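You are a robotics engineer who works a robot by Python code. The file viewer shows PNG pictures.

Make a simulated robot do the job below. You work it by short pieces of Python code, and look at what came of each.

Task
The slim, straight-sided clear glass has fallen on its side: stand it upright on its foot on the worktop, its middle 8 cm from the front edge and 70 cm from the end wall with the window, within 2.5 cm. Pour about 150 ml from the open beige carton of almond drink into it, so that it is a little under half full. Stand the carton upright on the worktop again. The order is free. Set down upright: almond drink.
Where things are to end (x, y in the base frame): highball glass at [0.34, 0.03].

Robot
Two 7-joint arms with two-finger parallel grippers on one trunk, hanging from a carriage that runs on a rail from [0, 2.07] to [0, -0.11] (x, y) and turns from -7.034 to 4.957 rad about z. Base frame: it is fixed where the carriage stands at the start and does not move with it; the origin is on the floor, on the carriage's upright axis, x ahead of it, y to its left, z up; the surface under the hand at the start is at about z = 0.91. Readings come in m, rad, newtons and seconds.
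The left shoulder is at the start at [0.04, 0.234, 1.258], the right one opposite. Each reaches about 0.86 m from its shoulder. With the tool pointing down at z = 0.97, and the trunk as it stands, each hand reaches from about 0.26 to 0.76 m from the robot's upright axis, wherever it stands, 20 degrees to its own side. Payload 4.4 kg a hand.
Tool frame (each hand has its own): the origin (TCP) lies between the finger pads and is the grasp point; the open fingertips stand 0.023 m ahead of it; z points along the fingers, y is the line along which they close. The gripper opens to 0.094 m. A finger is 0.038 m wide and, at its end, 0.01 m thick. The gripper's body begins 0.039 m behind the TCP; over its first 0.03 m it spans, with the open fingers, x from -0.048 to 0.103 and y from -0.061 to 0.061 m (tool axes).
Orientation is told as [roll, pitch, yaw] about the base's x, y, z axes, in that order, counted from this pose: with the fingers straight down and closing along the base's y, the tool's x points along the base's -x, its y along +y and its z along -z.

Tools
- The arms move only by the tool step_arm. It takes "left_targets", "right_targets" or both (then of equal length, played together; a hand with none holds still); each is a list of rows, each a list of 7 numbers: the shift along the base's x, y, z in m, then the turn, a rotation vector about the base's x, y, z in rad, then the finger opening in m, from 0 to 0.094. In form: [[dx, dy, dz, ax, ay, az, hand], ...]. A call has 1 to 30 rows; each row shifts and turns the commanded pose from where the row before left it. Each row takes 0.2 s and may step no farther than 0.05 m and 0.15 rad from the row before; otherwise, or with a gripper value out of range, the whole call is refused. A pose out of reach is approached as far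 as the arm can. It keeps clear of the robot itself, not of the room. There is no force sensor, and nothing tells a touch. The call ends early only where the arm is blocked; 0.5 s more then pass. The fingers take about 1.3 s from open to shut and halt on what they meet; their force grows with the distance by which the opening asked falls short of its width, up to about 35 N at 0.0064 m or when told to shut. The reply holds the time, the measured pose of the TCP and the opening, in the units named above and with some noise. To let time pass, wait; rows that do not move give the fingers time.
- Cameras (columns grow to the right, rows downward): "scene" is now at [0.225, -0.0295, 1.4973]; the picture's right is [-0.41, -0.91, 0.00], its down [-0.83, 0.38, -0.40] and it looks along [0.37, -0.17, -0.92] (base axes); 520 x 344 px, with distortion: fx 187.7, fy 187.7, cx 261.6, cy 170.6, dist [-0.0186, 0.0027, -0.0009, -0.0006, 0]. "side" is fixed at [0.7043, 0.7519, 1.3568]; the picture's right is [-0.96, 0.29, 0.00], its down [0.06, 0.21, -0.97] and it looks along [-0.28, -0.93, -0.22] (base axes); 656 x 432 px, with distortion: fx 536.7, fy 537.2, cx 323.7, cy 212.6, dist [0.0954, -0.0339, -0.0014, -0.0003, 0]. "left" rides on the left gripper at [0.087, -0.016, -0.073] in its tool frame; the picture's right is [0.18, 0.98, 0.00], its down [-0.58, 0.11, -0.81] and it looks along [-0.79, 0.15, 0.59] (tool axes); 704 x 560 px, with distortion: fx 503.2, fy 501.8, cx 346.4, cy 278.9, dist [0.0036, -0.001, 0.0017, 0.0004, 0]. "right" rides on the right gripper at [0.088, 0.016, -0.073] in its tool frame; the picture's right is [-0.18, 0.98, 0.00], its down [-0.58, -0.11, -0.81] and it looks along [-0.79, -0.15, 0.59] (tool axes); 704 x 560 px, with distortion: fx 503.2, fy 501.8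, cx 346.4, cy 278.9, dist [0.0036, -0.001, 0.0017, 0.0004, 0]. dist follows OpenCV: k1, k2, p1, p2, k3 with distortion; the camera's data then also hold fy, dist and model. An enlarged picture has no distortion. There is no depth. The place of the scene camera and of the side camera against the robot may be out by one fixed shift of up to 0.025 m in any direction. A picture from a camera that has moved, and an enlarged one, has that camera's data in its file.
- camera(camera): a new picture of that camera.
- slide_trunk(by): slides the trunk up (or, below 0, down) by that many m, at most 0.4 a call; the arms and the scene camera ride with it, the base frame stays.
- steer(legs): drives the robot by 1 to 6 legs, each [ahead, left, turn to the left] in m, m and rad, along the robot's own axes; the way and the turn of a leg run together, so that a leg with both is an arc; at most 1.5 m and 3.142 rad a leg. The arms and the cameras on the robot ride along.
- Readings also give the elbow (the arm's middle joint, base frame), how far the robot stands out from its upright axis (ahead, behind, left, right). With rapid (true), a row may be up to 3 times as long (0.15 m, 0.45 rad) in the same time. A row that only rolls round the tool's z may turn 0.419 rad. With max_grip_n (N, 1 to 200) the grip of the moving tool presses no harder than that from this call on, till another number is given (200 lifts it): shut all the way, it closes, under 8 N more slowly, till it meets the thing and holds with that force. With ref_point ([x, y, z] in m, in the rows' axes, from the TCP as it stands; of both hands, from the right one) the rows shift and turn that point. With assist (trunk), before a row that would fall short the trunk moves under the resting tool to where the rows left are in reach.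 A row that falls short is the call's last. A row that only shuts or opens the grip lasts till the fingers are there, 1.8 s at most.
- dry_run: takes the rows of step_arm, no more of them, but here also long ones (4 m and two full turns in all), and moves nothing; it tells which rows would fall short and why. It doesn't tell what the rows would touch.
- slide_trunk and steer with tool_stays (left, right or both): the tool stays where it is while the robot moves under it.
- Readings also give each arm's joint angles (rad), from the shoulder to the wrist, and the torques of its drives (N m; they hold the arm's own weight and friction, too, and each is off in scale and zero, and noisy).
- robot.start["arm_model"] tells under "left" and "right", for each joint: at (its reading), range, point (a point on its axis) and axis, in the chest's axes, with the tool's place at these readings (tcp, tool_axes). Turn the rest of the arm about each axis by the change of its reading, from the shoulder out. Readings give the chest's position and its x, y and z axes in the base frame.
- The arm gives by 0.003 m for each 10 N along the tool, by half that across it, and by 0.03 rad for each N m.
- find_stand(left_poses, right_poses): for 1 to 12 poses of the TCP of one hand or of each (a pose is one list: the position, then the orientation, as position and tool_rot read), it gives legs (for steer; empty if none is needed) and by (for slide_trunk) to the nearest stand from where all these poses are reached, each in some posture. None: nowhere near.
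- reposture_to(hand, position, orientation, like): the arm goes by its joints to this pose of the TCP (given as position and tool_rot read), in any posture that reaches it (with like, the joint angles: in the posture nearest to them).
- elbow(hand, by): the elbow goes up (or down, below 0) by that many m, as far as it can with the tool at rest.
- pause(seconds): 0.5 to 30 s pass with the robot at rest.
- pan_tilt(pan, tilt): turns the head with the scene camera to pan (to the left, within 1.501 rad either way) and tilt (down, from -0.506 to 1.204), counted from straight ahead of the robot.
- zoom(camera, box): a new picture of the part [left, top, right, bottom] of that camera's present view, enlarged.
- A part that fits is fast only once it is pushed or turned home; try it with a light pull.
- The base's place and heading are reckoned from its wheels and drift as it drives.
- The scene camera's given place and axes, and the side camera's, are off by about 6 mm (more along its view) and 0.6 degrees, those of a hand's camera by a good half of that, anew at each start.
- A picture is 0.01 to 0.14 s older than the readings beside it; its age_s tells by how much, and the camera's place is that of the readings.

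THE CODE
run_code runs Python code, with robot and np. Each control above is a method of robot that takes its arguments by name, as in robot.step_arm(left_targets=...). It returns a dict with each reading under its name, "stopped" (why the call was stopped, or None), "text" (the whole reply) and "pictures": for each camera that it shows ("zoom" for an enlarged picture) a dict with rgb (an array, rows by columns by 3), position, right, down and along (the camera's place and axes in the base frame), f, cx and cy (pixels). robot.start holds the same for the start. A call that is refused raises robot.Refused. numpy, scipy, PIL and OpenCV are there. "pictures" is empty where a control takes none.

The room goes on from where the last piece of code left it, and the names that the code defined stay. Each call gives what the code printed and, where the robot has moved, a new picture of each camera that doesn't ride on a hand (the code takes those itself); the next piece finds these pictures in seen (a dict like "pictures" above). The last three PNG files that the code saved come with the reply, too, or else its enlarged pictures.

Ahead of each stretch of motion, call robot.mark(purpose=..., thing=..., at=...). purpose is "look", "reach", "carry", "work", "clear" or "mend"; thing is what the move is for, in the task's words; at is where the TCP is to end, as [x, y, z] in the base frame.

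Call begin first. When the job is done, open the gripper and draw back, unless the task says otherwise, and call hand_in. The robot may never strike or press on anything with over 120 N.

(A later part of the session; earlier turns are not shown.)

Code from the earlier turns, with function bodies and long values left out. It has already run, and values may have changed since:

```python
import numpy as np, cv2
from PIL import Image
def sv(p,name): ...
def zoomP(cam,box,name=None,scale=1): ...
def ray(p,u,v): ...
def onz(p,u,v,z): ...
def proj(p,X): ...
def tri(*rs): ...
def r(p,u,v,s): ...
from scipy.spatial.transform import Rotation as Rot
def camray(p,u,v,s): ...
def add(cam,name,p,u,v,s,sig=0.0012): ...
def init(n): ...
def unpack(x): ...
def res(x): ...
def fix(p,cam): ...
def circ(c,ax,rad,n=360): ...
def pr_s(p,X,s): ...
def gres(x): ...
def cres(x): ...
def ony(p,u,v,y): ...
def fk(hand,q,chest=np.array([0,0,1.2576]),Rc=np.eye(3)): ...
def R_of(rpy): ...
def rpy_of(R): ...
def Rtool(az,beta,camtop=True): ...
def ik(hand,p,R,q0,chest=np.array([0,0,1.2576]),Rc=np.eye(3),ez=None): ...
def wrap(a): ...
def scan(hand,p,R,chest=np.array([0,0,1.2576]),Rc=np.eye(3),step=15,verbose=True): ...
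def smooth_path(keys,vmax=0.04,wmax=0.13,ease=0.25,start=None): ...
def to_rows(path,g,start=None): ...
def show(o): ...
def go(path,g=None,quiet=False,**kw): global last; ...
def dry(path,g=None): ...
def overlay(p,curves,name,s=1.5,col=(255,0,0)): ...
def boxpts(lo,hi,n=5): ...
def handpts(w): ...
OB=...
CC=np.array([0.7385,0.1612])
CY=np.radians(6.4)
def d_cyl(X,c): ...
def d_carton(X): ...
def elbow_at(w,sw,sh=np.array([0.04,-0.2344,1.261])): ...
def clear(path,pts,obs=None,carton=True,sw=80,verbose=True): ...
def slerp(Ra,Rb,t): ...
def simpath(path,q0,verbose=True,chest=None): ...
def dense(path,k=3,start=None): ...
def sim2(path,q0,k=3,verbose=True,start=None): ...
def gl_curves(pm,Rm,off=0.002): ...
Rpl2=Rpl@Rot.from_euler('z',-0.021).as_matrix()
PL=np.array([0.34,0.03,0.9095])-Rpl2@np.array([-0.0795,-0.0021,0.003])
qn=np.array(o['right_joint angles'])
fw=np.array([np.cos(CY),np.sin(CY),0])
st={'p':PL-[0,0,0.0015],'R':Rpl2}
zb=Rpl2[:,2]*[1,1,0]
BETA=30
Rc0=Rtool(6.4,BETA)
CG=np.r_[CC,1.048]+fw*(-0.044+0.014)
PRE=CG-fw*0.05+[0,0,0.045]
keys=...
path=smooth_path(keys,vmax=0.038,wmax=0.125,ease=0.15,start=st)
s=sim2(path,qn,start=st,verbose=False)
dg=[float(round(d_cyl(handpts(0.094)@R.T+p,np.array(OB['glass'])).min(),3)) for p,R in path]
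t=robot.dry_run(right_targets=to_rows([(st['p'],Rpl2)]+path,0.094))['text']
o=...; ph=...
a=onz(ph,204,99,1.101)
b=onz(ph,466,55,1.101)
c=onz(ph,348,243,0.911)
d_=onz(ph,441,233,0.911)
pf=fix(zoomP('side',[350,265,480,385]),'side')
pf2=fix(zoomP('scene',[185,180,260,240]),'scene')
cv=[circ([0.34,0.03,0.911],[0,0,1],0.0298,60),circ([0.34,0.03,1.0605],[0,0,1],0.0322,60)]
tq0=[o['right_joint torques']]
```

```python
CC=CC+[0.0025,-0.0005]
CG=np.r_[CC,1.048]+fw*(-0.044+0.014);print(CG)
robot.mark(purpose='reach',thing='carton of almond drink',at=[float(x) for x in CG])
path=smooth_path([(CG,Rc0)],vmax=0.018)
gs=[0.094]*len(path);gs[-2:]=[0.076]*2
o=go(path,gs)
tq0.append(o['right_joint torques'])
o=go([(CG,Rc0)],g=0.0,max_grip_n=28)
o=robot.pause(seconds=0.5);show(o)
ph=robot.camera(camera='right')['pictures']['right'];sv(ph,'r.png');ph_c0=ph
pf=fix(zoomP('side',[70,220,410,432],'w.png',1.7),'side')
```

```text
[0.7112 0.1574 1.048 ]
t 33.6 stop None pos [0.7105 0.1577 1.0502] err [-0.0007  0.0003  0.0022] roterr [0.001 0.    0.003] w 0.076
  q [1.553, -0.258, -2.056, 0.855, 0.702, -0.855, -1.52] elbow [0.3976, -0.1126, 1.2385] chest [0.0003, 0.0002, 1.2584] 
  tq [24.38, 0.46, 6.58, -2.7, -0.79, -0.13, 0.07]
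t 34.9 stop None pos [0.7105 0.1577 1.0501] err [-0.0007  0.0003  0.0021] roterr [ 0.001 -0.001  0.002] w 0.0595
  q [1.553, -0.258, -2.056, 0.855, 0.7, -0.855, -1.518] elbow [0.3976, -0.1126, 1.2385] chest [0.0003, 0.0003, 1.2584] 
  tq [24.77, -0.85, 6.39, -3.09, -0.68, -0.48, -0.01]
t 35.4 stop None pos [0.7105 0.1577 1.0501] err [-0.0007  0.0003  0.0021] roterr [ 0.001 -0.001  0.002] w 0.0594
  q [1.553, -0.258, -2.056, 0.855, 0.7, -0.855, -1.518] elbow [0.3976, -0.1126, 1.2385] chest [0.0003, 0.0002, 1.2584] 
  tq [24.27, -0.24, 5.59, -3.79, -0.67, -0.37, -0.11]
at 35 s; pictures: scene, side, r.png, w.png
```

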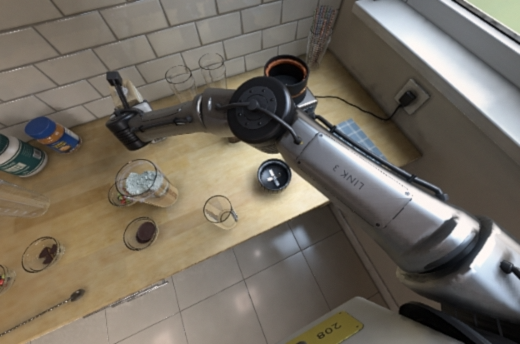

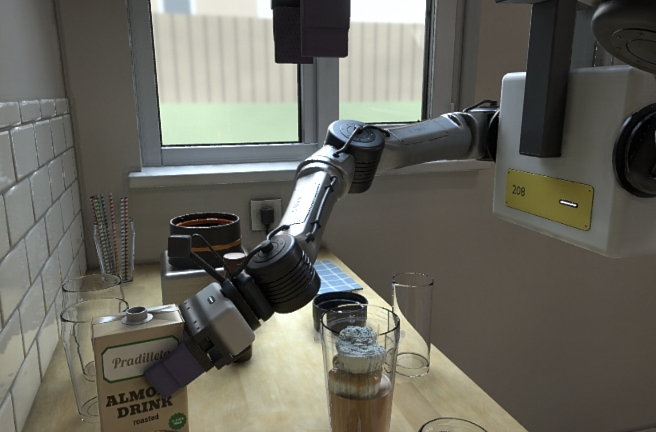

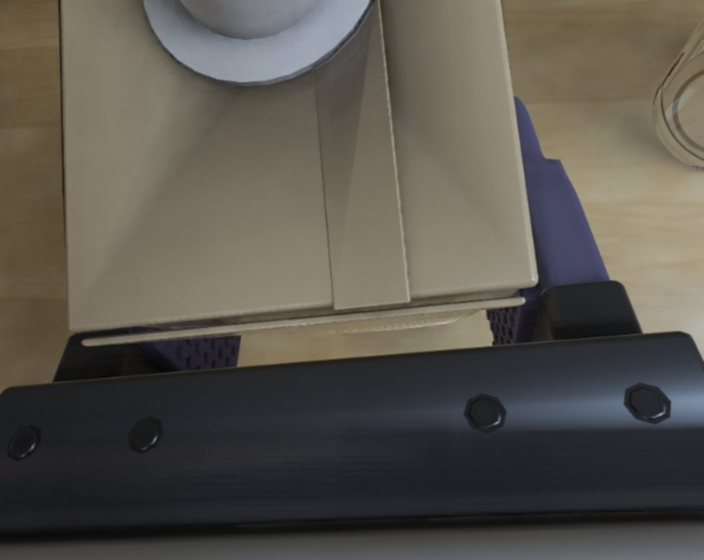

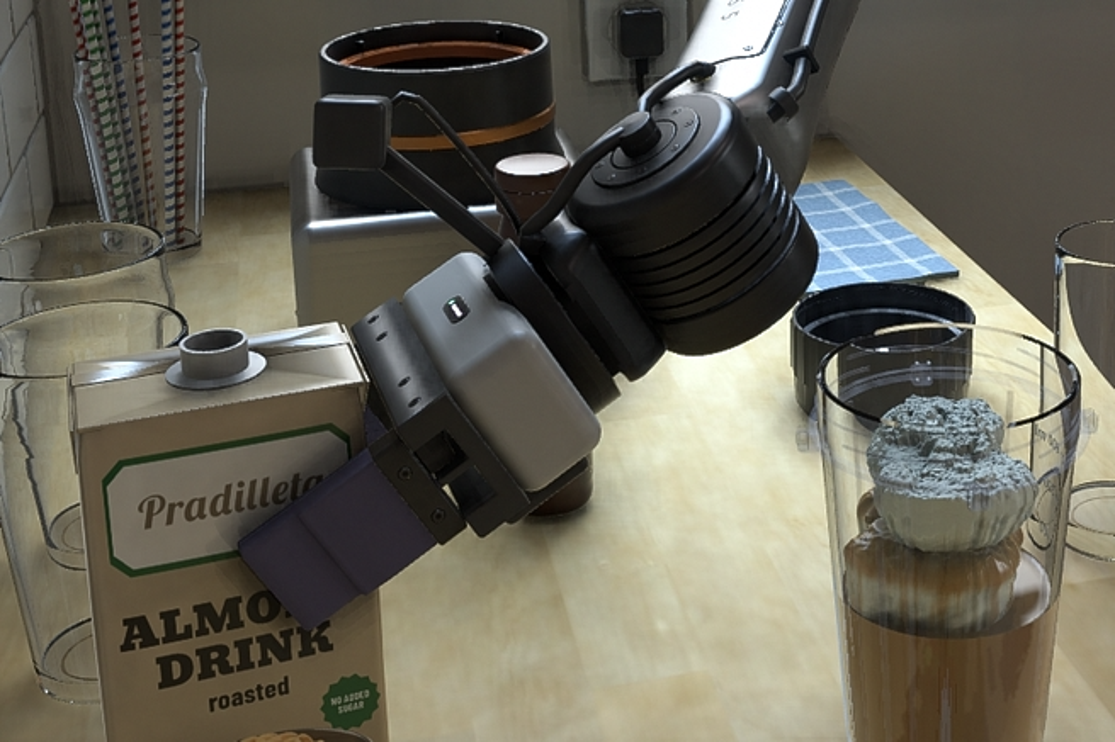

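```python
pm=np.array(o['right_position']);Rm=R_of(o['right_tool_rot'])
Rcar=Rot.from_euler('z',CY).as_matrix()      # columns f,l,u
SP=np.r_[CC,1.1125]
Rtc=Rm.T@Rcar; sp_t=Rm.T@(SP-pm)             # carton axes and spout in the tool frame
print(Rtc,sp_t)
car_c=boxpts([-0.045,-0.030,-0.2025],[0.045,0.030,-0.0115],9)
def car_t(): return car_c@Rtc.T+sp_t
GC=np.array([0.3385,0.030]);RIM=1.061
def pour_pose(phi,th,back=0.017,clr=0.011,h=None):
    ph_,t_=np.radians([phi,th]);f=np.array([np.cos(ph_),np.sin(ph_),0]);dirn=np.array([-np.sin(ph_),np.cos(ph_),0])
    Rc_=Rot.from_rotvec(-f*t_).as_matrix()@Rot.from_euler('z',ph_).as_matrix()
    if h is None:
        eh=-0.0115*np.sin(t_)+0.021*np.cos(t_);ev=0.0115*np.cos(t_)+0.021*np.sin(t_)
        h=ev+max(0,eh+0.033-back)/np.tan(t_)+clr
    lip=np.r_[GC,RIM+h]-dirn*back
    spc=lip-Rc_@np.array([0,0.009,0])
    R=Rc_@Rtc.T
    return spc-R@sp_t,R
def carton_pose(xy,z_up,phi,th=0):
    ph_,t_=np.radians([phi,th]);f=np.array([np.cos(ph_),np.sin(ph_),0])
    Rc_=Rot.from_rotvec(-f*t_).as_matrix()@Rot.from_euler('z',ph_).as_matrix();R=Rc_@Rtc.T
    return np.r_[xy,1.1125+z_up]-R@sp_t,R
robot.mark(purpose='carry',thing='carton of almond drink',at=[float(x) for x in pour_pose(80,45)[0]])
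o=go([(CG+[0,0,dz],Rc0) for dz in(0.003,0.009,0.017,0.025)])
ph=robot.camera(camera='right')['pictures']['right'];sv(ph,'r.png')
qn=np.array(o['right_joint angles']);CH=np.array(o['chest position'])*[0,0,1]
HC=np.vstack([handpts(0.06),car_t()])
for phi in(70,80,90):
    keys=[carton_pose([0.70,0.115],0.075,14),carton_pose([0.60,0.05],0.09,38),carton_pose([0.48,0.015],0.085,phi-12,8),carton_pose([0.405,0.02],0.05,phi,28),pour_pose(phi,45)]
    path=smooth_path(keys,vmax=0.028,wmax=0.1,ease=0.2)
    print(phi,len(path));clear(path,HC,carton=False,sw=100)
    full=path+[pour_pose(phi,t) for t in(55,65,75,85,95)]
    s=sim2(full,qn,k=2,verbose=False)
    for x in s[-6:]:print('   ',x[0].round(2),x[1],x[2],x[3].round(2))
    clear(full[-6:],HC,carton=False,sw=100)
```

```text
[[ 0.4993 -0.0001  0.8664]
 [ 0.0016 -1.     -0.001 ]
 [ 0.8664  0.0019 -0.4993]] [ 0.0694  0.0004 -0.0046]
t 37.4 stop None pos [0.7101 0.1568 1.0734] err [-0.0011 -0.0006  0.0004] roterr [0.002 0.003 0.002] w 0.0594
  q [1.595, -0.243, -2.028, 0.888, 0.737, -0.878, -1.553] elbow [0.3976, -0.1182, 1.2548] chest [0.0, 0.0001, 1.2584] 
  tq [28.73, 1.94, 7.14, -3.86, -1.1, -0.27, 0.03]
70 22
{'cup': (0.042, 0), 'sauce': (0.053, 10), 'blade': (0.051, 21), 'pint1': (0.058, 4), 'pint2': (0.166, 5), 'bowl': (0.184, 21), 'bowl2': (0.152, 1), 'blender': (0.126, 6), 'glass': (-0.003, 21), 'lugs': (0.055, 0), 'table': (0.03, 0), 'wall': (0.078, 0)}
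    [ 1.74  0.55 -2.25  2.46 -0.23 -1.02 -2.08] 0.0 0.0 [ 0.37 -0.41  1.3 ]
    [ 1.74  0.52 -2.28  2.46 -0.32 -1.12 -2.17] 0.0 0.0 [ 0.38 -0.4   1.29]
    [ 1.74  0.49 -2.32  2.45 -0.4  -1.22 -2.27] 0.0 0.0 [ 0.38 -0.39  1.29]
    [ 1.74  0.46 -2.35  2.45 -0.49 -1.31 -2.37] 0.0 0.0 [ 0.38 -0.38  1.3 ]
    [ 1.75  0.43 -2.39  2.44 -0.57 -1.4  -2.48] 0.0 0.0 [ 0.39 -0.37  1.3 ]
    [ 1.76  0.4  -2.42  2.43 -0.65 -1.48 -2.59] 0.0 0.0 [ 0.39 -0.36  1.3 ]
{'cup': (0.095, 0), 'sauce': (0.03, 3), 'blade': (0.051, 0), 'pint1': (0.194, 3), 'pint2': (0.23, 3), 'bowl': (0.184, 0), 'bowl2': (0.222, 0), 'blender': (0.109, 3), 'glass': (-0.003, 0), 'lugs': (0.087, 0), 'table': (0.05, 0), 'wall': (0.302, 3)}
80 24
{'cup': (0.042, 0), 'sauce': (0.05, 11), 'blade': (0.074, 22), 'pint1': (0.058, 4), 'pint2': (0.166, 5), 'bowl': (0.169, 23), 'bowl2': (0.152, 2), 'blender': (0.116, 12), 'glass': (-0.003, 23), 'lugs': (0.055, 0), 'table': (0.029, 0), 'wall': (0.078, 0)}
    [ 1.7   0.62 -2.18  2.39 -0.26 -0.74 -2.17] 0.0 0.0 [ 0.36 -0.43  1.28]
    [ 1.68  0.6  -2.19  2.39 -0.37 -0.83 -2.26] 0.0 0.0 [ 0.36 -0.43  1.28]
    [ 1.67  0.59 -2.21  2.38 -0.47 -0.91 -2.34] 0.0 0.0 [ 0.36 -0.42  1.27]
    [ 1.66  0.58 -2.23  2.38 -0.57 -0.99 -2.44] 0.0 0.0 [ 0.37 -0.42  1.27]
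    [ 1.66  0.57 -2.25  2.37 -0.67 -1.06 -2.53] 0.0 0.0 [ 0.37 -0.41  1.27]
    [ 1.66  0.55 -2.28  2.37 -0.77 -1.13 -2.63] 0.0 0.0 [ 0.37 -0.41  1.27]
{'cup': (0.077, 0), 'sauce': (0.031, 3), 'blade': (0.074, 0), 'pint1': (0.194, 3), 'pint2': (0.228, 3), 'bowl': (0.169, 0), 'bowl2': (0.198, 0), 'blender': (0.135, 3), 'glass': (-0.003, 0), 'lugs': (0.069, 0), 'table': (0.05, 0), 'wall': (0.299, 3)}
90 26
{'cup': (0.042, 0), 'sauce': (0.047, 13), 'blade': (0.086, 17), 'pint1': (0.059, 5), 'pint2': (0.166, 6), 'bowl': (0.151, 25), 'bowl2': (0.152, 2), 'blender': (0.106, 15), 'glass': (-0.003, 25), 'lugs': (0.047, 25), 'table': (0.029, 0), 'wall': (0.078, 0)}
    [ 1.66  0.65 -2.09  2.3  -0.24 -0.47 -2.27] 0.0 0.0 [ 0.35 -0.44  1.27]
    [ 1.61  0.66 -2.08  2.3  -0.37 -0.54 -2.34] 0.0 0.0 [ 0.35 -0.44  1.26]
    [ 1.58  0.66 -2.07  2.3  -0.5  -0.61 -2.42] 0.0 0.0 [ 0.35 -0.44  1.25]
    [ 1.55  0.66 -2.07  2.3  -0.63 -0.66 -2.49] 0.0 0.0 [ 0.35 -0.44  1.24]
    [ 1.53  0.66 -2.07  2.29 -0.75 -0.72 -2.56] 0.0 0.0 [ 0.35 -0.44  1.23]
    [ 1.51  0.66 -2.07  2.29 -0.88 -0.77 -2.63] 0.0 0.0 [ 0.35 -0.44  1.22]
{'cup': (0.055, 5), 'sauce': (0.056, 3), 'blade': (0.08, 2), 'pint1': (0.196, 3), 'pint2': (0.228, 3), 'bowl': (0.151, 0), 'bowl2': (0.172, 1), 'blender': (0.134, 5), 'glass': (-0.003, 0), 'lugs': (0.047, 4), 'table': (0.05, 0), 'wall': (0.304, 3)}
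at 37 s; pictures: scene, side, r.png
```

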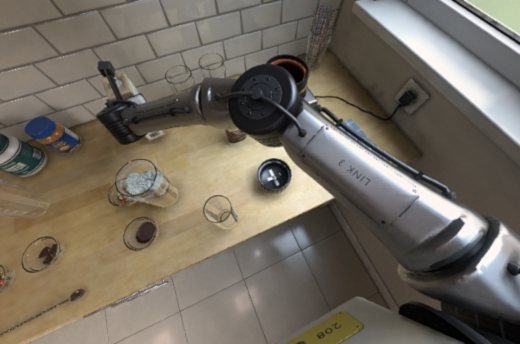

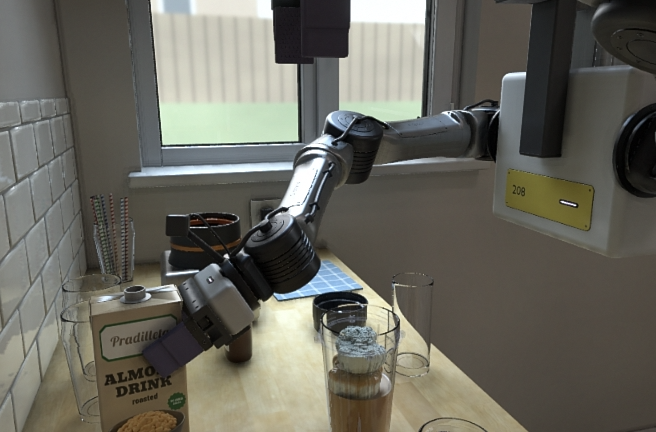

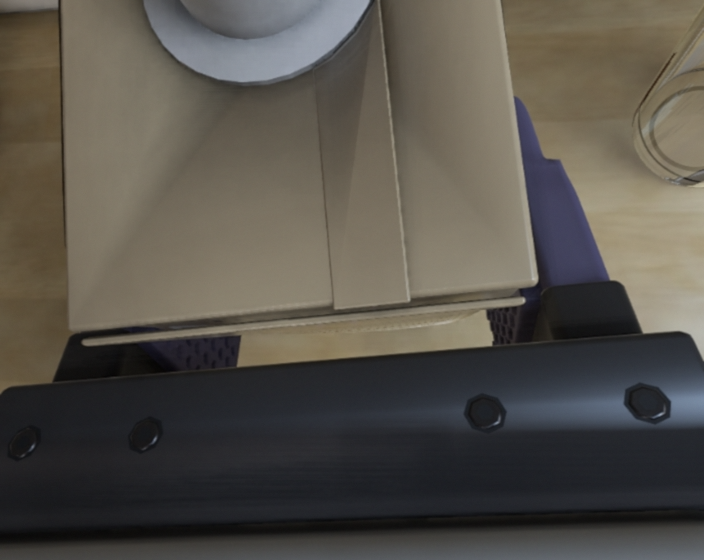

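```python
PHI=82
fing=np.vstack([boxpts([-.019,0.03,-.039],[.019,0.044,.023],12),boxpts([-.019,-0.044,-.039],[.019,-0.03,.023],12)])
face=np.array([[a_,0.030,b_] for a_ in np.linspace(-.045,.045,31) for b_ in np.linspace(-0.15,-0.0115,70)])
def HCd(): return np.vstack([handpts(0.06),fing,car_t(),face@Rtc.T+sp_t])
def pp_(th,back=0.017,clr=0.011):
    X=HCd()
    for h in np.arange(0.025,0.12,0.0005):
        p,R=pour_pose(PHI,th,back,h=h)
        if d_cyl(X@R.T+p,np.r_[GC,0.033,RIM]).min()>=clr: return p,R,h
print([(t,round(pp_(t)[2],3)) for t in(45,50,55,60,65,70,75,80,85,90,95)])
keys=[carton_pose([0.705,0.115],0.07,14),carton_pose([0.60,0.05],0.09,40),carton_pose([0.48,0.015],0.09,PHI-12,8),carton_pose([0.405,0.02],0.062,PHI,28),pour_pose(PHI,47,back=0.025,h=0.072),pp_(60)[:2]]
path=smooth_path(keys,vmax=0.028,wmax=0.1,ease=0.2)
print(len(path));w=clear(path,HCd(),carton=False,sw=110)
s=sim2(path,qn,k=2,verbose=False);print(max(x[0][3] for x in s),s[-1])
t=dry(path);print(t)
if len(path)<=30 and 'every row' in t and min(v[0] for v in w.values())>=0.0105:
    robot.mark(purpose='carry',thing='carton of almond drink',at=[float(x) for x in path[-1][0]])
    o=go(path)
    ph=robot.camera(camera='right')['pictures']['right'];sv(ph,'r.png')
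    pf=fix(zoomP('side',[300,205,480,385],'w.png',2),'side');pf2=fix(zoomP('scene',[175,150,275,245],'w2.png',2),'scene')
```

```text
[(45, np.float64(0.081)), (50, np.float64(0.074)), (55, np.float64(0.067)), (60, np.float64(0.047)), (65, np.float64(0.043)), (70, np.float64(0.04)), (75, np.float64(0.038)), (80, np.float64(0.036)), (85, np.float64(0.034)), (90, np.float64(0.033)), (95, np.float64(0.031))]
27
{'cup': (0.042, 0), 'sauce': (0.043, 26), 'blade': (0.081, 17), 'pint1': (0.056, 5), 'pint2': (0.164, 6), 'bowl': (0.175, 18), 'bowl2': (0.152, 0), 'blender': (0.115, 12), 'glass': (0.008, 23), 'lugs': (0.055, 0), 'table': (0.029, 0), 'wall': (0.078, 0)}
2.373438891610719 (array([ 1.6699,  0.6127, -2.1818,  2.3703, -0.4224, -0.8106, -2.3124]), np.float64(0.0), 0.0, array([ 0.3613, -0.4288,  1.2723]), array([ 0.3201, -0.1401,  1.1245]))
every row is in reach
at 37 s; pictures: scene, side
```

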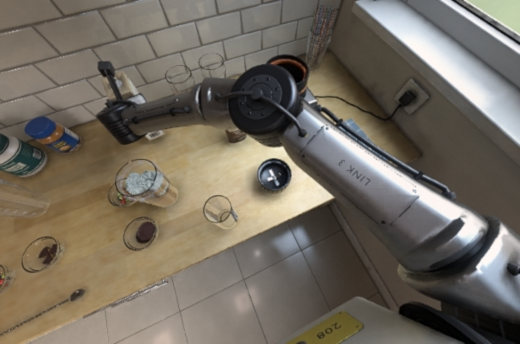

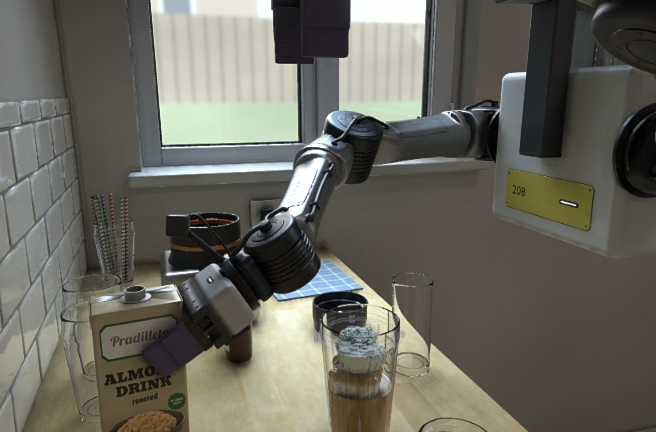

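```python
keys=[carton_pose([0.705,0.115],0.07,14),carton_pose([0.60,0.05],0.09,40),carton_pose([0.48,0.015],0.09,PHI-12,8),carton_pose([0.41,0.02],0.066,PHI,28),pour_pose(PHI,47,back=0.032,h=0.078),pour_pose(PHI,60,back=0.019,h=0.058)]
path=smooth_path(keys,vmax=0.028,wmax=0.1,ease=0.2)
print(len(path));w=clear(path,HCd(),carton=False,sw=110)
t=dry(path);print(t)
if len(path)<=30 and 'every row' in t and min(v[0] for v in w.values())>=0.013:
    robot.mark(purpose='carry',thing='carton of almond drink',at=[float(x) for x in path[-1][0]])
    o=go(path)
    ph=robot.camera(camera='right')['pictures']['right'];sv(ph,'r.png')
    pf=fix(zoomP('side',[300,205,480,385],'w.png',2),'side');pf2=fix(zoomP('scene',[175,150,275,245],'w2.png',2),'scene')
```

```text
27
{'cup': (0.042, 0), 'sauce': (0.041, 26), 'blade': (0.083, 17), 'pint1': (0.056, 5), 'pint2': (0.164, 6), 'bowl': (0.177, 17), 'bowl2': (0.152, 0), 'blender': (0.115, 12), 'glass': (0.012, 26), 'lugs': (0.055, 0), 'table': (0.029, 0), 'wall': (0.078, 0)}
every row is in reach
at 37 s; pictures: scene, side
```

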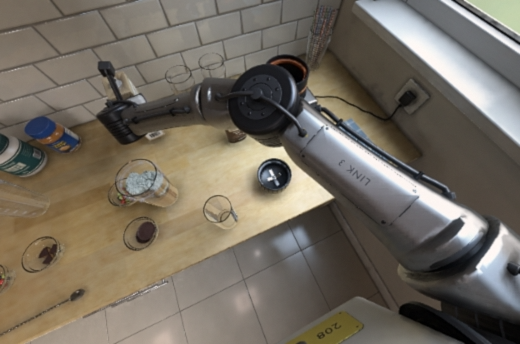

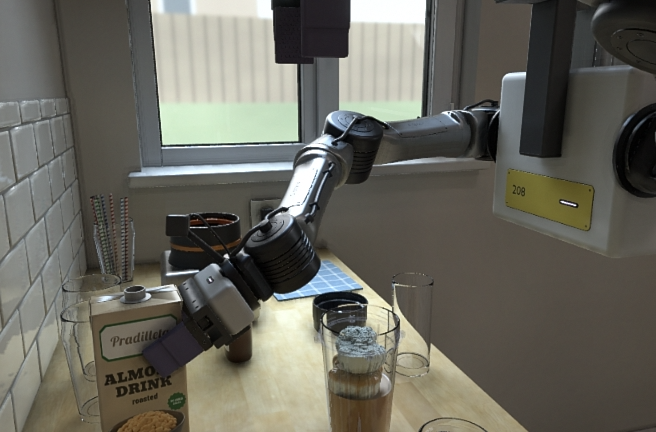

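```python
robot.mark(purpose='carry',thing='carton of almond drink',at=[float(x) for x in path[-1][0]])
o=go(path)
ph=robot.camera(camera='right')['pictures']['right'];sv(ph,'r.png')
def carton_curves(o):
    pm=np.array(o['right_position']);Rm=R_of(o['right_tool_rot']);Rc_=Rm@Rtc;sp=pm+Rm@sp_t
    cs=np.array([[a_*0.044,b_*0.029,c_] for a_ in(-1,1) for b_ in(-1,1) for c_ in(-0.0115,-0.2025)])@Rc_.T+sp
    ed=[np.linspace(cs[i],cs[j],15) for i in range(8) for j in range(i) if bin(i^j).count('1')==1]
    return [circ(sp,Rc_[:,2],0.0105,30)]+ed
rimc=[circ(np.r_[GC,RIM],[0,0,1],0.032,50)]
pf=fix(zoomP('side',[280,205,480,385]),'side');pf2=fix(zoomP('scene',[175,150,275,245]),'scene')
overlay(pf,carton_curves(o)+rimc,'w.png',2);overlay(pf2,carton_curves(o)+rimc,'w2.png',2)
```

```text
t 43.3 stop None pos [ 0.41   -0.0113  1.0973] err [-0.0008 -0.0002  0.0021] roterr [-0.003  0.001 -0.001] w 0.0594
  q [1.73, 0.607, -2.196, 2.384, -0.393, -0.806, -2.288] elbow [0.3611, -0.428, 1.2893] chest [-0.0005, 0.0001, 1.2574] 
  tq [19.9, -1.37, 9.76, 1.62, -1.35, -0.98, -0.06]
at 43 s; pictures: scene, side, r.png, w.png, w2.png
```

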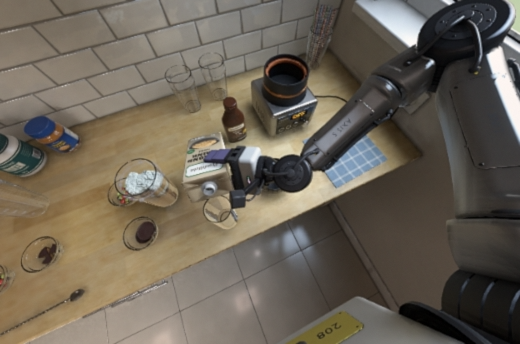

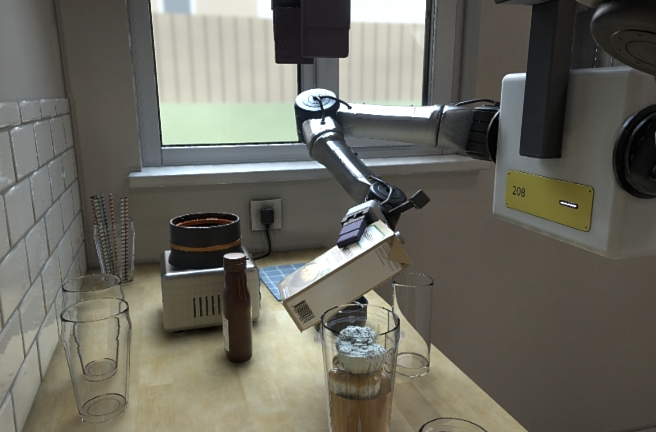

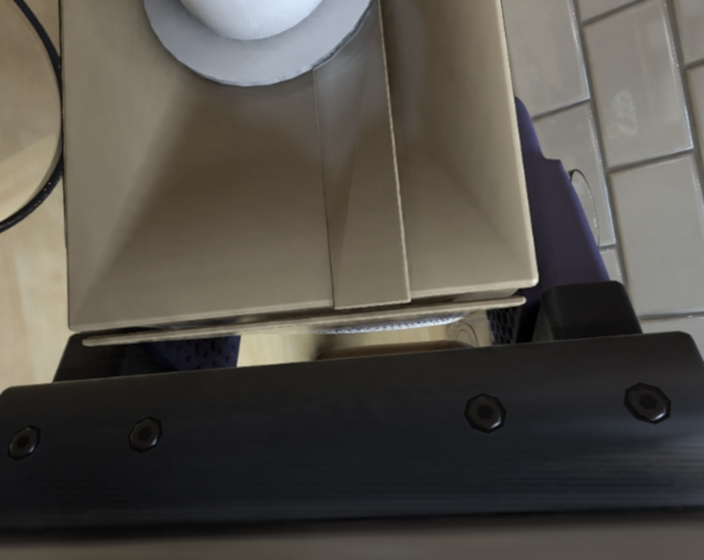

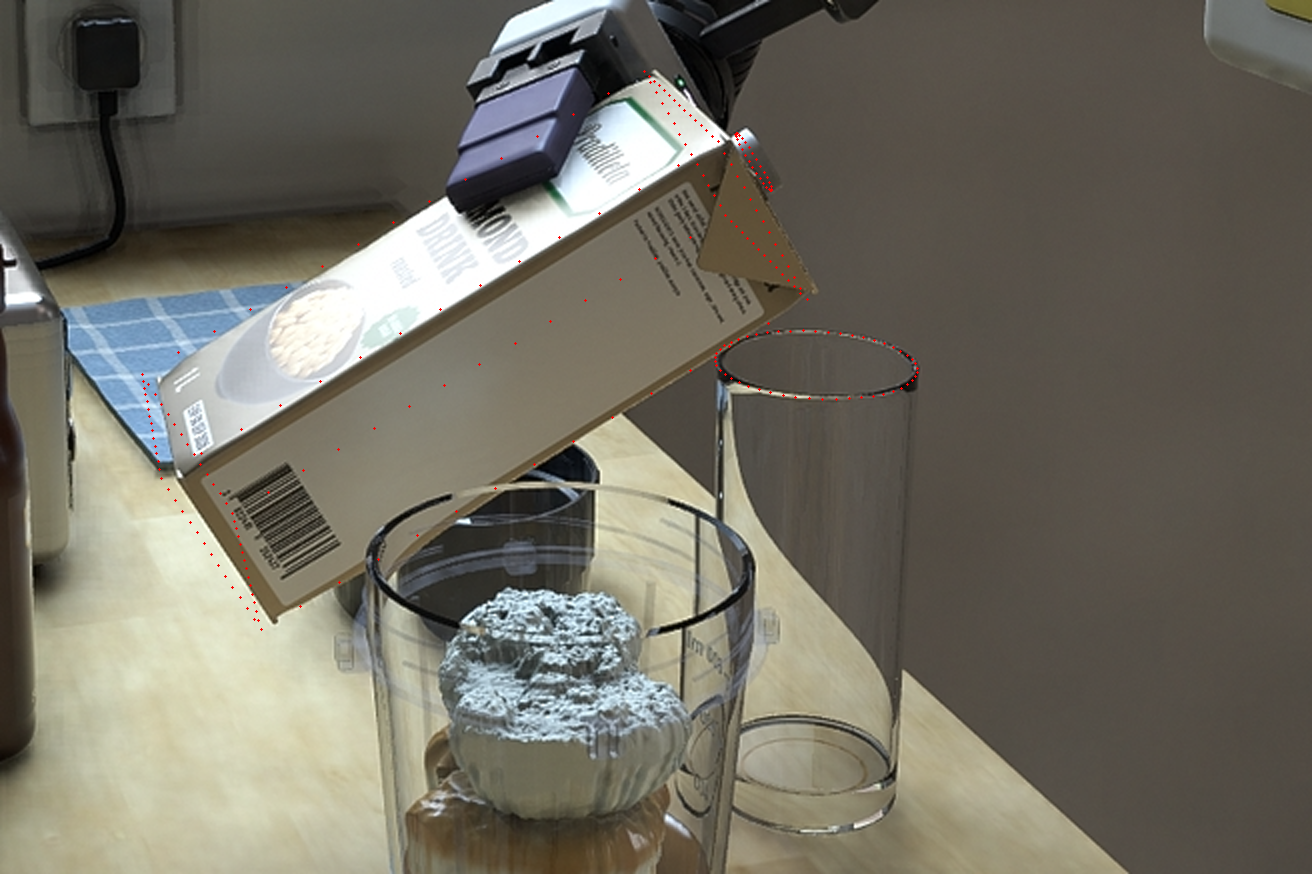

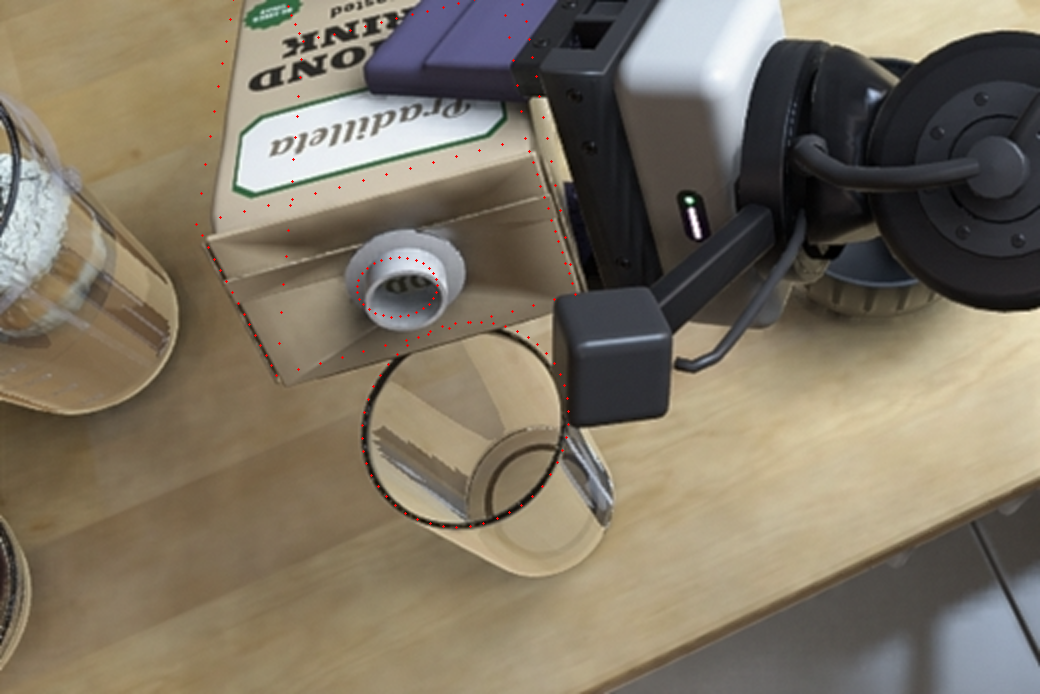

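```python
BOX=[330,245,490,380]
def snap(): return fix(robot.zoom(camera='side',box=BOX)['pictures']['zoom'],'side')
base=snap();B=base['rgb'].astype(float)
def roi_mask(z0,z1,rad):
    X=np.vstack([circ(np.r_[GC,z0],[0,0,1],rad,40),circ(np.r_[GC,z1],[0,0,1],rad,40)])
    m=np.zeros(B.shape[:2],np.uint8);cv2.fillConvexPoly(m,cv2.convexHull(proj(base,X).astype(np.int32)),1);return m>0
Mall=roi_mask(0.925,1.02,0.026)
def change(p):
    d=cv2.GaussianBlur(np.abs(p['rgb'].astype(float)-B).max(2),(3,3),0)
    return int(((d>28)&Mall).sum())
print('noise',change(snap()),Mall.sum())
def hh(th): return np.interp(th,[60,66,72,80,90,100],[0.058,0.047,0.041,0.037,0.034,0.032])
def PP(th): return pour_pose(PHI,th,back=0.0205,h=hh(th))
clear([PP(t) for t in range(60,100,2)],HCd(),carton=False,sw=110)
TH=60
def tilt(th,n):
    global TH
    o=go([PP(t) for t in np.linspace(TH,th,n+1)[1:]],quiet=True);TH=th;return o
robot.mark(purpose='work',thing='carton of almond drink',at=[float(x) for x in PP(85)[0]])
log=[]
for th,n in ((70,5),(73,3),(76,3),(78,2),(80,2),(82,2),(84,2),(86,2),(88,2),(90,2)):
    o=tilt(th,n);p=snap();c=change(p);log.append((o['time_s'],th,p));print(o['time_s'],th,c,o['right_gripper_width'])
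    if c>60 or o['stopped']:break
show(o)
Image.fromarray(p['rgb']).resize((1312,874),Image.BICUBIC).save('w.png')
pf2=fix(zoomP('scene',[175,150,275,245],'w2.png',2),'scene')
```

```text
noise 0 23283
{'cup': (0.073, 0), 'sauce': (0.032, 8), 'blade': (0.082, 6), 'pint1': (0.192, 8), 'pint2': (0.224, 8), 'bowl': (0.183, 0), 'bowl2': (0.201, 0), 'blender': (0.14, 11), 'glass': (0.013, 15), 'lugs': (0.065, 0), 'table': (0.09, 0), 'wall': (0.296, 11)}
44.6 70 4 0.0594
45.5 73 6 0.0594
46.5 76 17 0.0594
47.2 78 19 0.0594
48.0 80 23 0.0594
48.8 82 31 0.0594
49.6 84 37 0.0594
50.6 86 43 0.0594
51.3 88 52 0.0594
52.1 90 1693 0.0595
t 52.1 stop None pos [ 0.417  -0.0117  1.1029] err [ 0.0007  0.0002 -0.0007] roterr [-0.001  0.001  0.001] w 0.0595
  q [1.658, 0.579, -2.241, 2.349, -0.737, -1.019, -2.567] elbow [0.3673, -0.416, 1.2644] chest [-0.0005, 0.0002, 1.2574] 
  tq [19.41, -0.08, 9.72, 2.7, -1.4, -1.27, -0.07]
at 53 s; pictures: scene, side, w.png, w2.png
```

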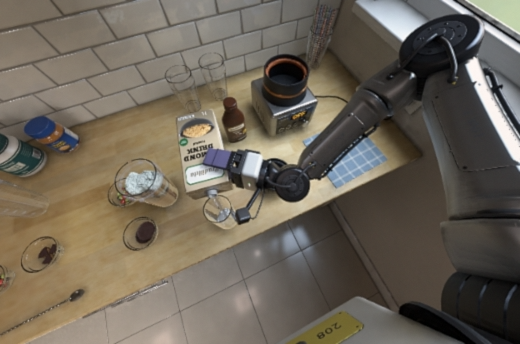

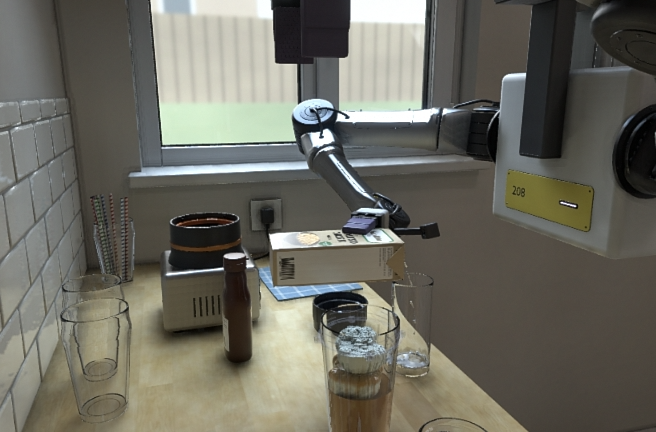

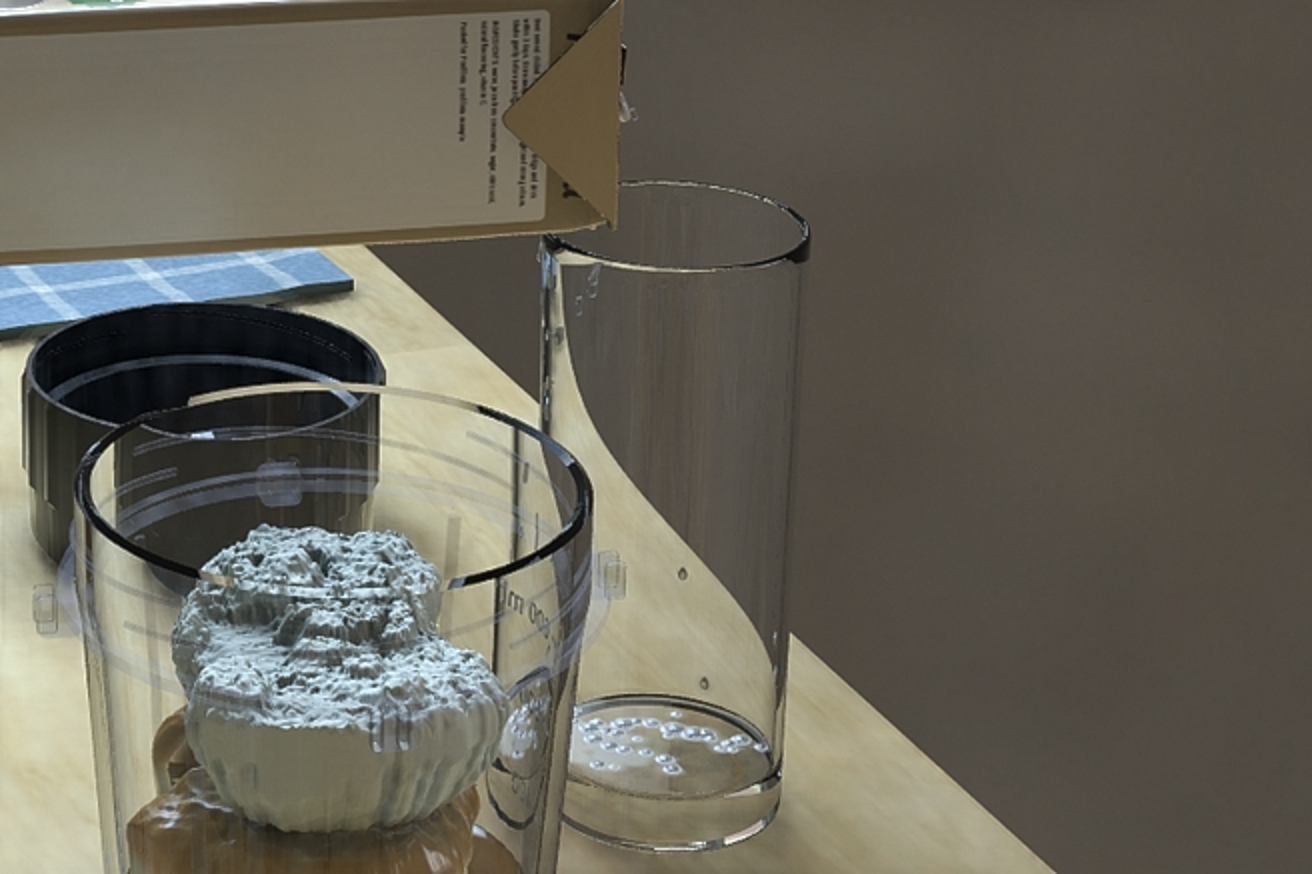

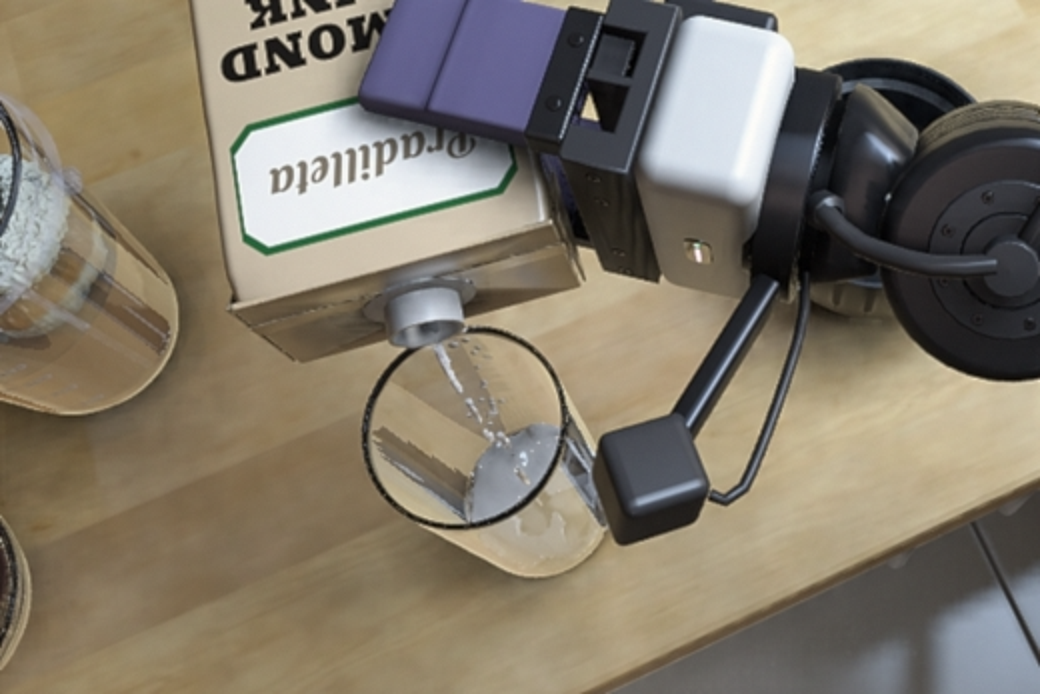

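```python
def PP(th,back=0.012): return pour_pose(PHI,th,back=back,h=hh(th))
o=go([PP(90.7,0.016),PP(91.5),PP(92.5),PP(93.5)],quiet=True);TH=93.5
log=[]
p=snap();log.append((o['time_s'],TH,p))
o=robot.pause(seconds=1.5);p=snap();log.append((o['time_s'],TH,p))
pf2=zoomP('scene',[175,150,275,245],'w2.png',2)
print([l[0] for l in log])
Image.fromarray(np.hstack([l[2]['rgb'][:,230:450] for l in log])).resize((880,874),Image.BICUBIC).save('w.png')
```

```text
[57.2, 58.8]
at 59 s; pictures: scene, side, w2.png, w.png
```

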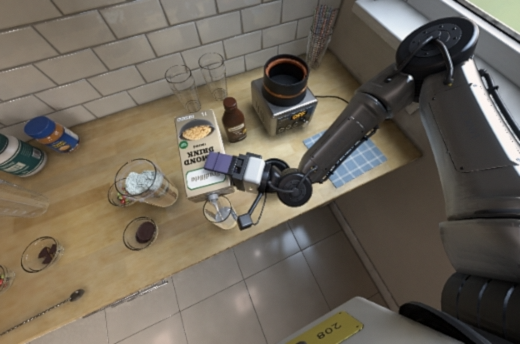

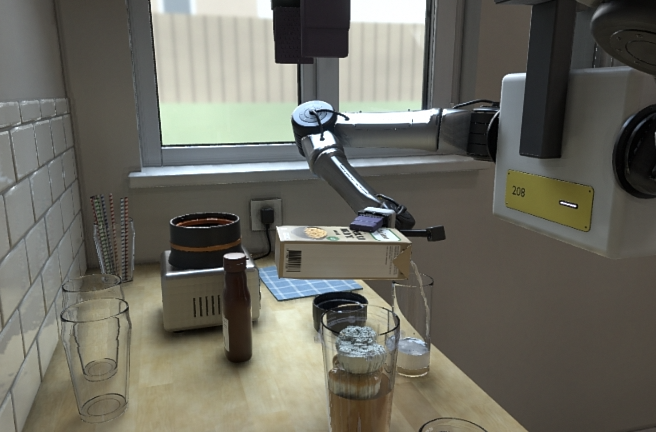

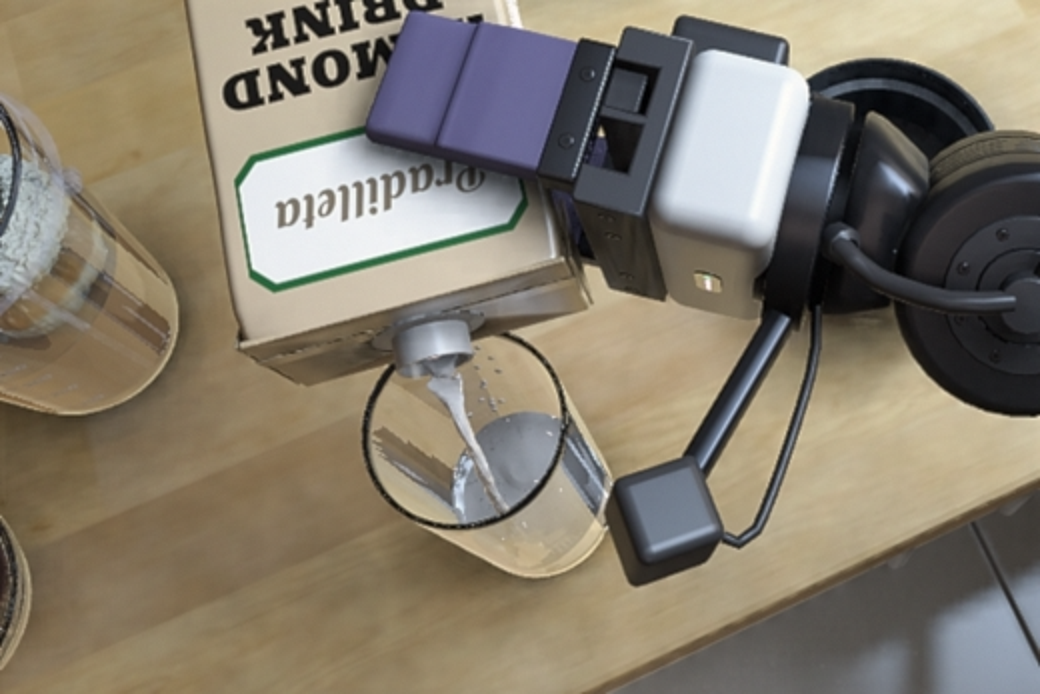

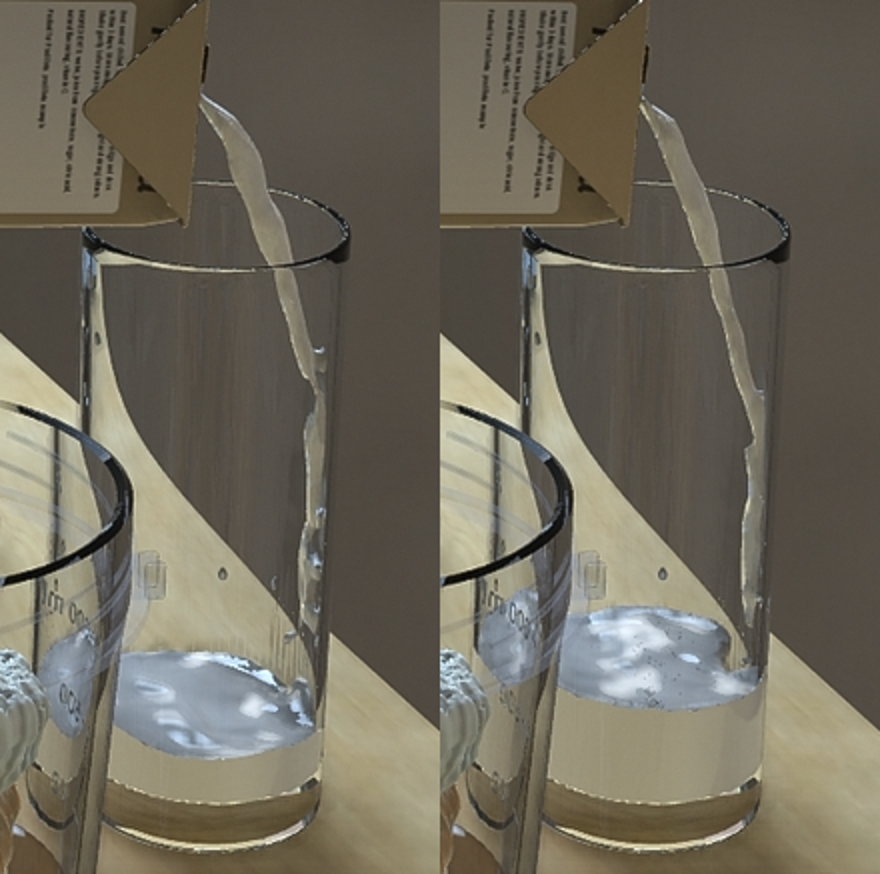

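```python
dc=base['position'][:2]-GC;dc/=np.linalg.norm(dc)
ds_=np.linspace(0,0.12,121);rr=0.0276+0.0022*ds_/0.1355
uvf=proj(base,np.column_stack([GC[0]+dc[0]*rr,GC[1]+dc[1]*rr,0.925+ds_]))
vf=uvf[:,1]-uvf[0,1]+401.3;vol=np.r_[0,np.cumsum(np.pi*rr[1:]**2*0.001)]*1e6
def level(p):
    im=p['rgb'].astype(float);run=0
    for v in range(392,220,-1):
        u=int(np.interp(-v,-vf,uvf[:,0]))
        px=im[v,u-9:u+10];blue=np.median(px[:,2]-px[:,0])>-12
        run=run+1 if blue else 0
        if run>=4: return float(np.interp(-(v+3.5),-vf,vol))
    return None
V0=level(log[-1][2]);t0=log[-1][0]
o=go([PP(94.0)],quiet=True);TH=94.0
hist=[(t0,V0)];rate=10
for i in range(20):
    p=snap();V=level(p);t=o['time_s'];log.append((t,TH,p))
    if V is None or V<hist[-1][1]-8: print('lost level',V);break
    hist.append((t,V))
    ref=[h for h in hist[:-1] if t-h[0]>=1.0]
    ref=ref[-1] if ref else hist[0]
    rate=max((V-ref[1])/(t-ref[0]),2)
    print(t,TH,round(V,1),round(rate,1))
    if V+rate*0.9>=150:break
    if rate<9 and V<140 and TH<98: TH+=0.8;o=go([PP(TH)],quiet=True)
    else: o=robot.pause(seconds=0.5)
o=go([PP(TH-4),PP(TH-10),PP(79),PP(74,0.013),PP(71,0.014)]);TH=71
o=robot.pause(seconds=1.0)
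p=snap();log.append((o['time_s'],TH,p));print('final',level(p),'check',[level(l[2]) for l in log[:2]])
Image.fromarray(np.hstack([l[2]['rgb'][:,250:430] for l in log[-4:]])).resize((1440,874),Image.BICUBIC).save('w.png')
pf2=zoomP('scene',[175,150,275,245],'w2.png',2)
```

```text
62.7 94.0 99.4 10.0
63.3 94.0 104.7 9.9
63.9 94.0 109.9 8.7
64.7 94.8 113.9 6.6
65.3 95.6 120.4 7.5
65.9 96.39999999999999 129.7 13.2
66.5 96.39999999999999 137.6 14.3
t 68.0 stop None pos [ 0.4096 -0.0109  1.091 ] err [ 0.0003 -0.      0.0002] roterr [ 0.002 -0.002 -0.001] w 0.0594
  q [1.665, 0.599, -2.204, 2.375, -0.538, -0.906, -2.407] elbow [0.3651, -0.4246, 1.2732] chest [0.0001, 0.0007, 1.2573] 
  tq [18.92, -0.62, 9.38, 2.54, -1.17, -0.86, -0.13]
final 144.1923050974984 check [29.261589795659898, 60.29610940543274]
at 69 s; pictures: scene, side, w.png, w2.png
```

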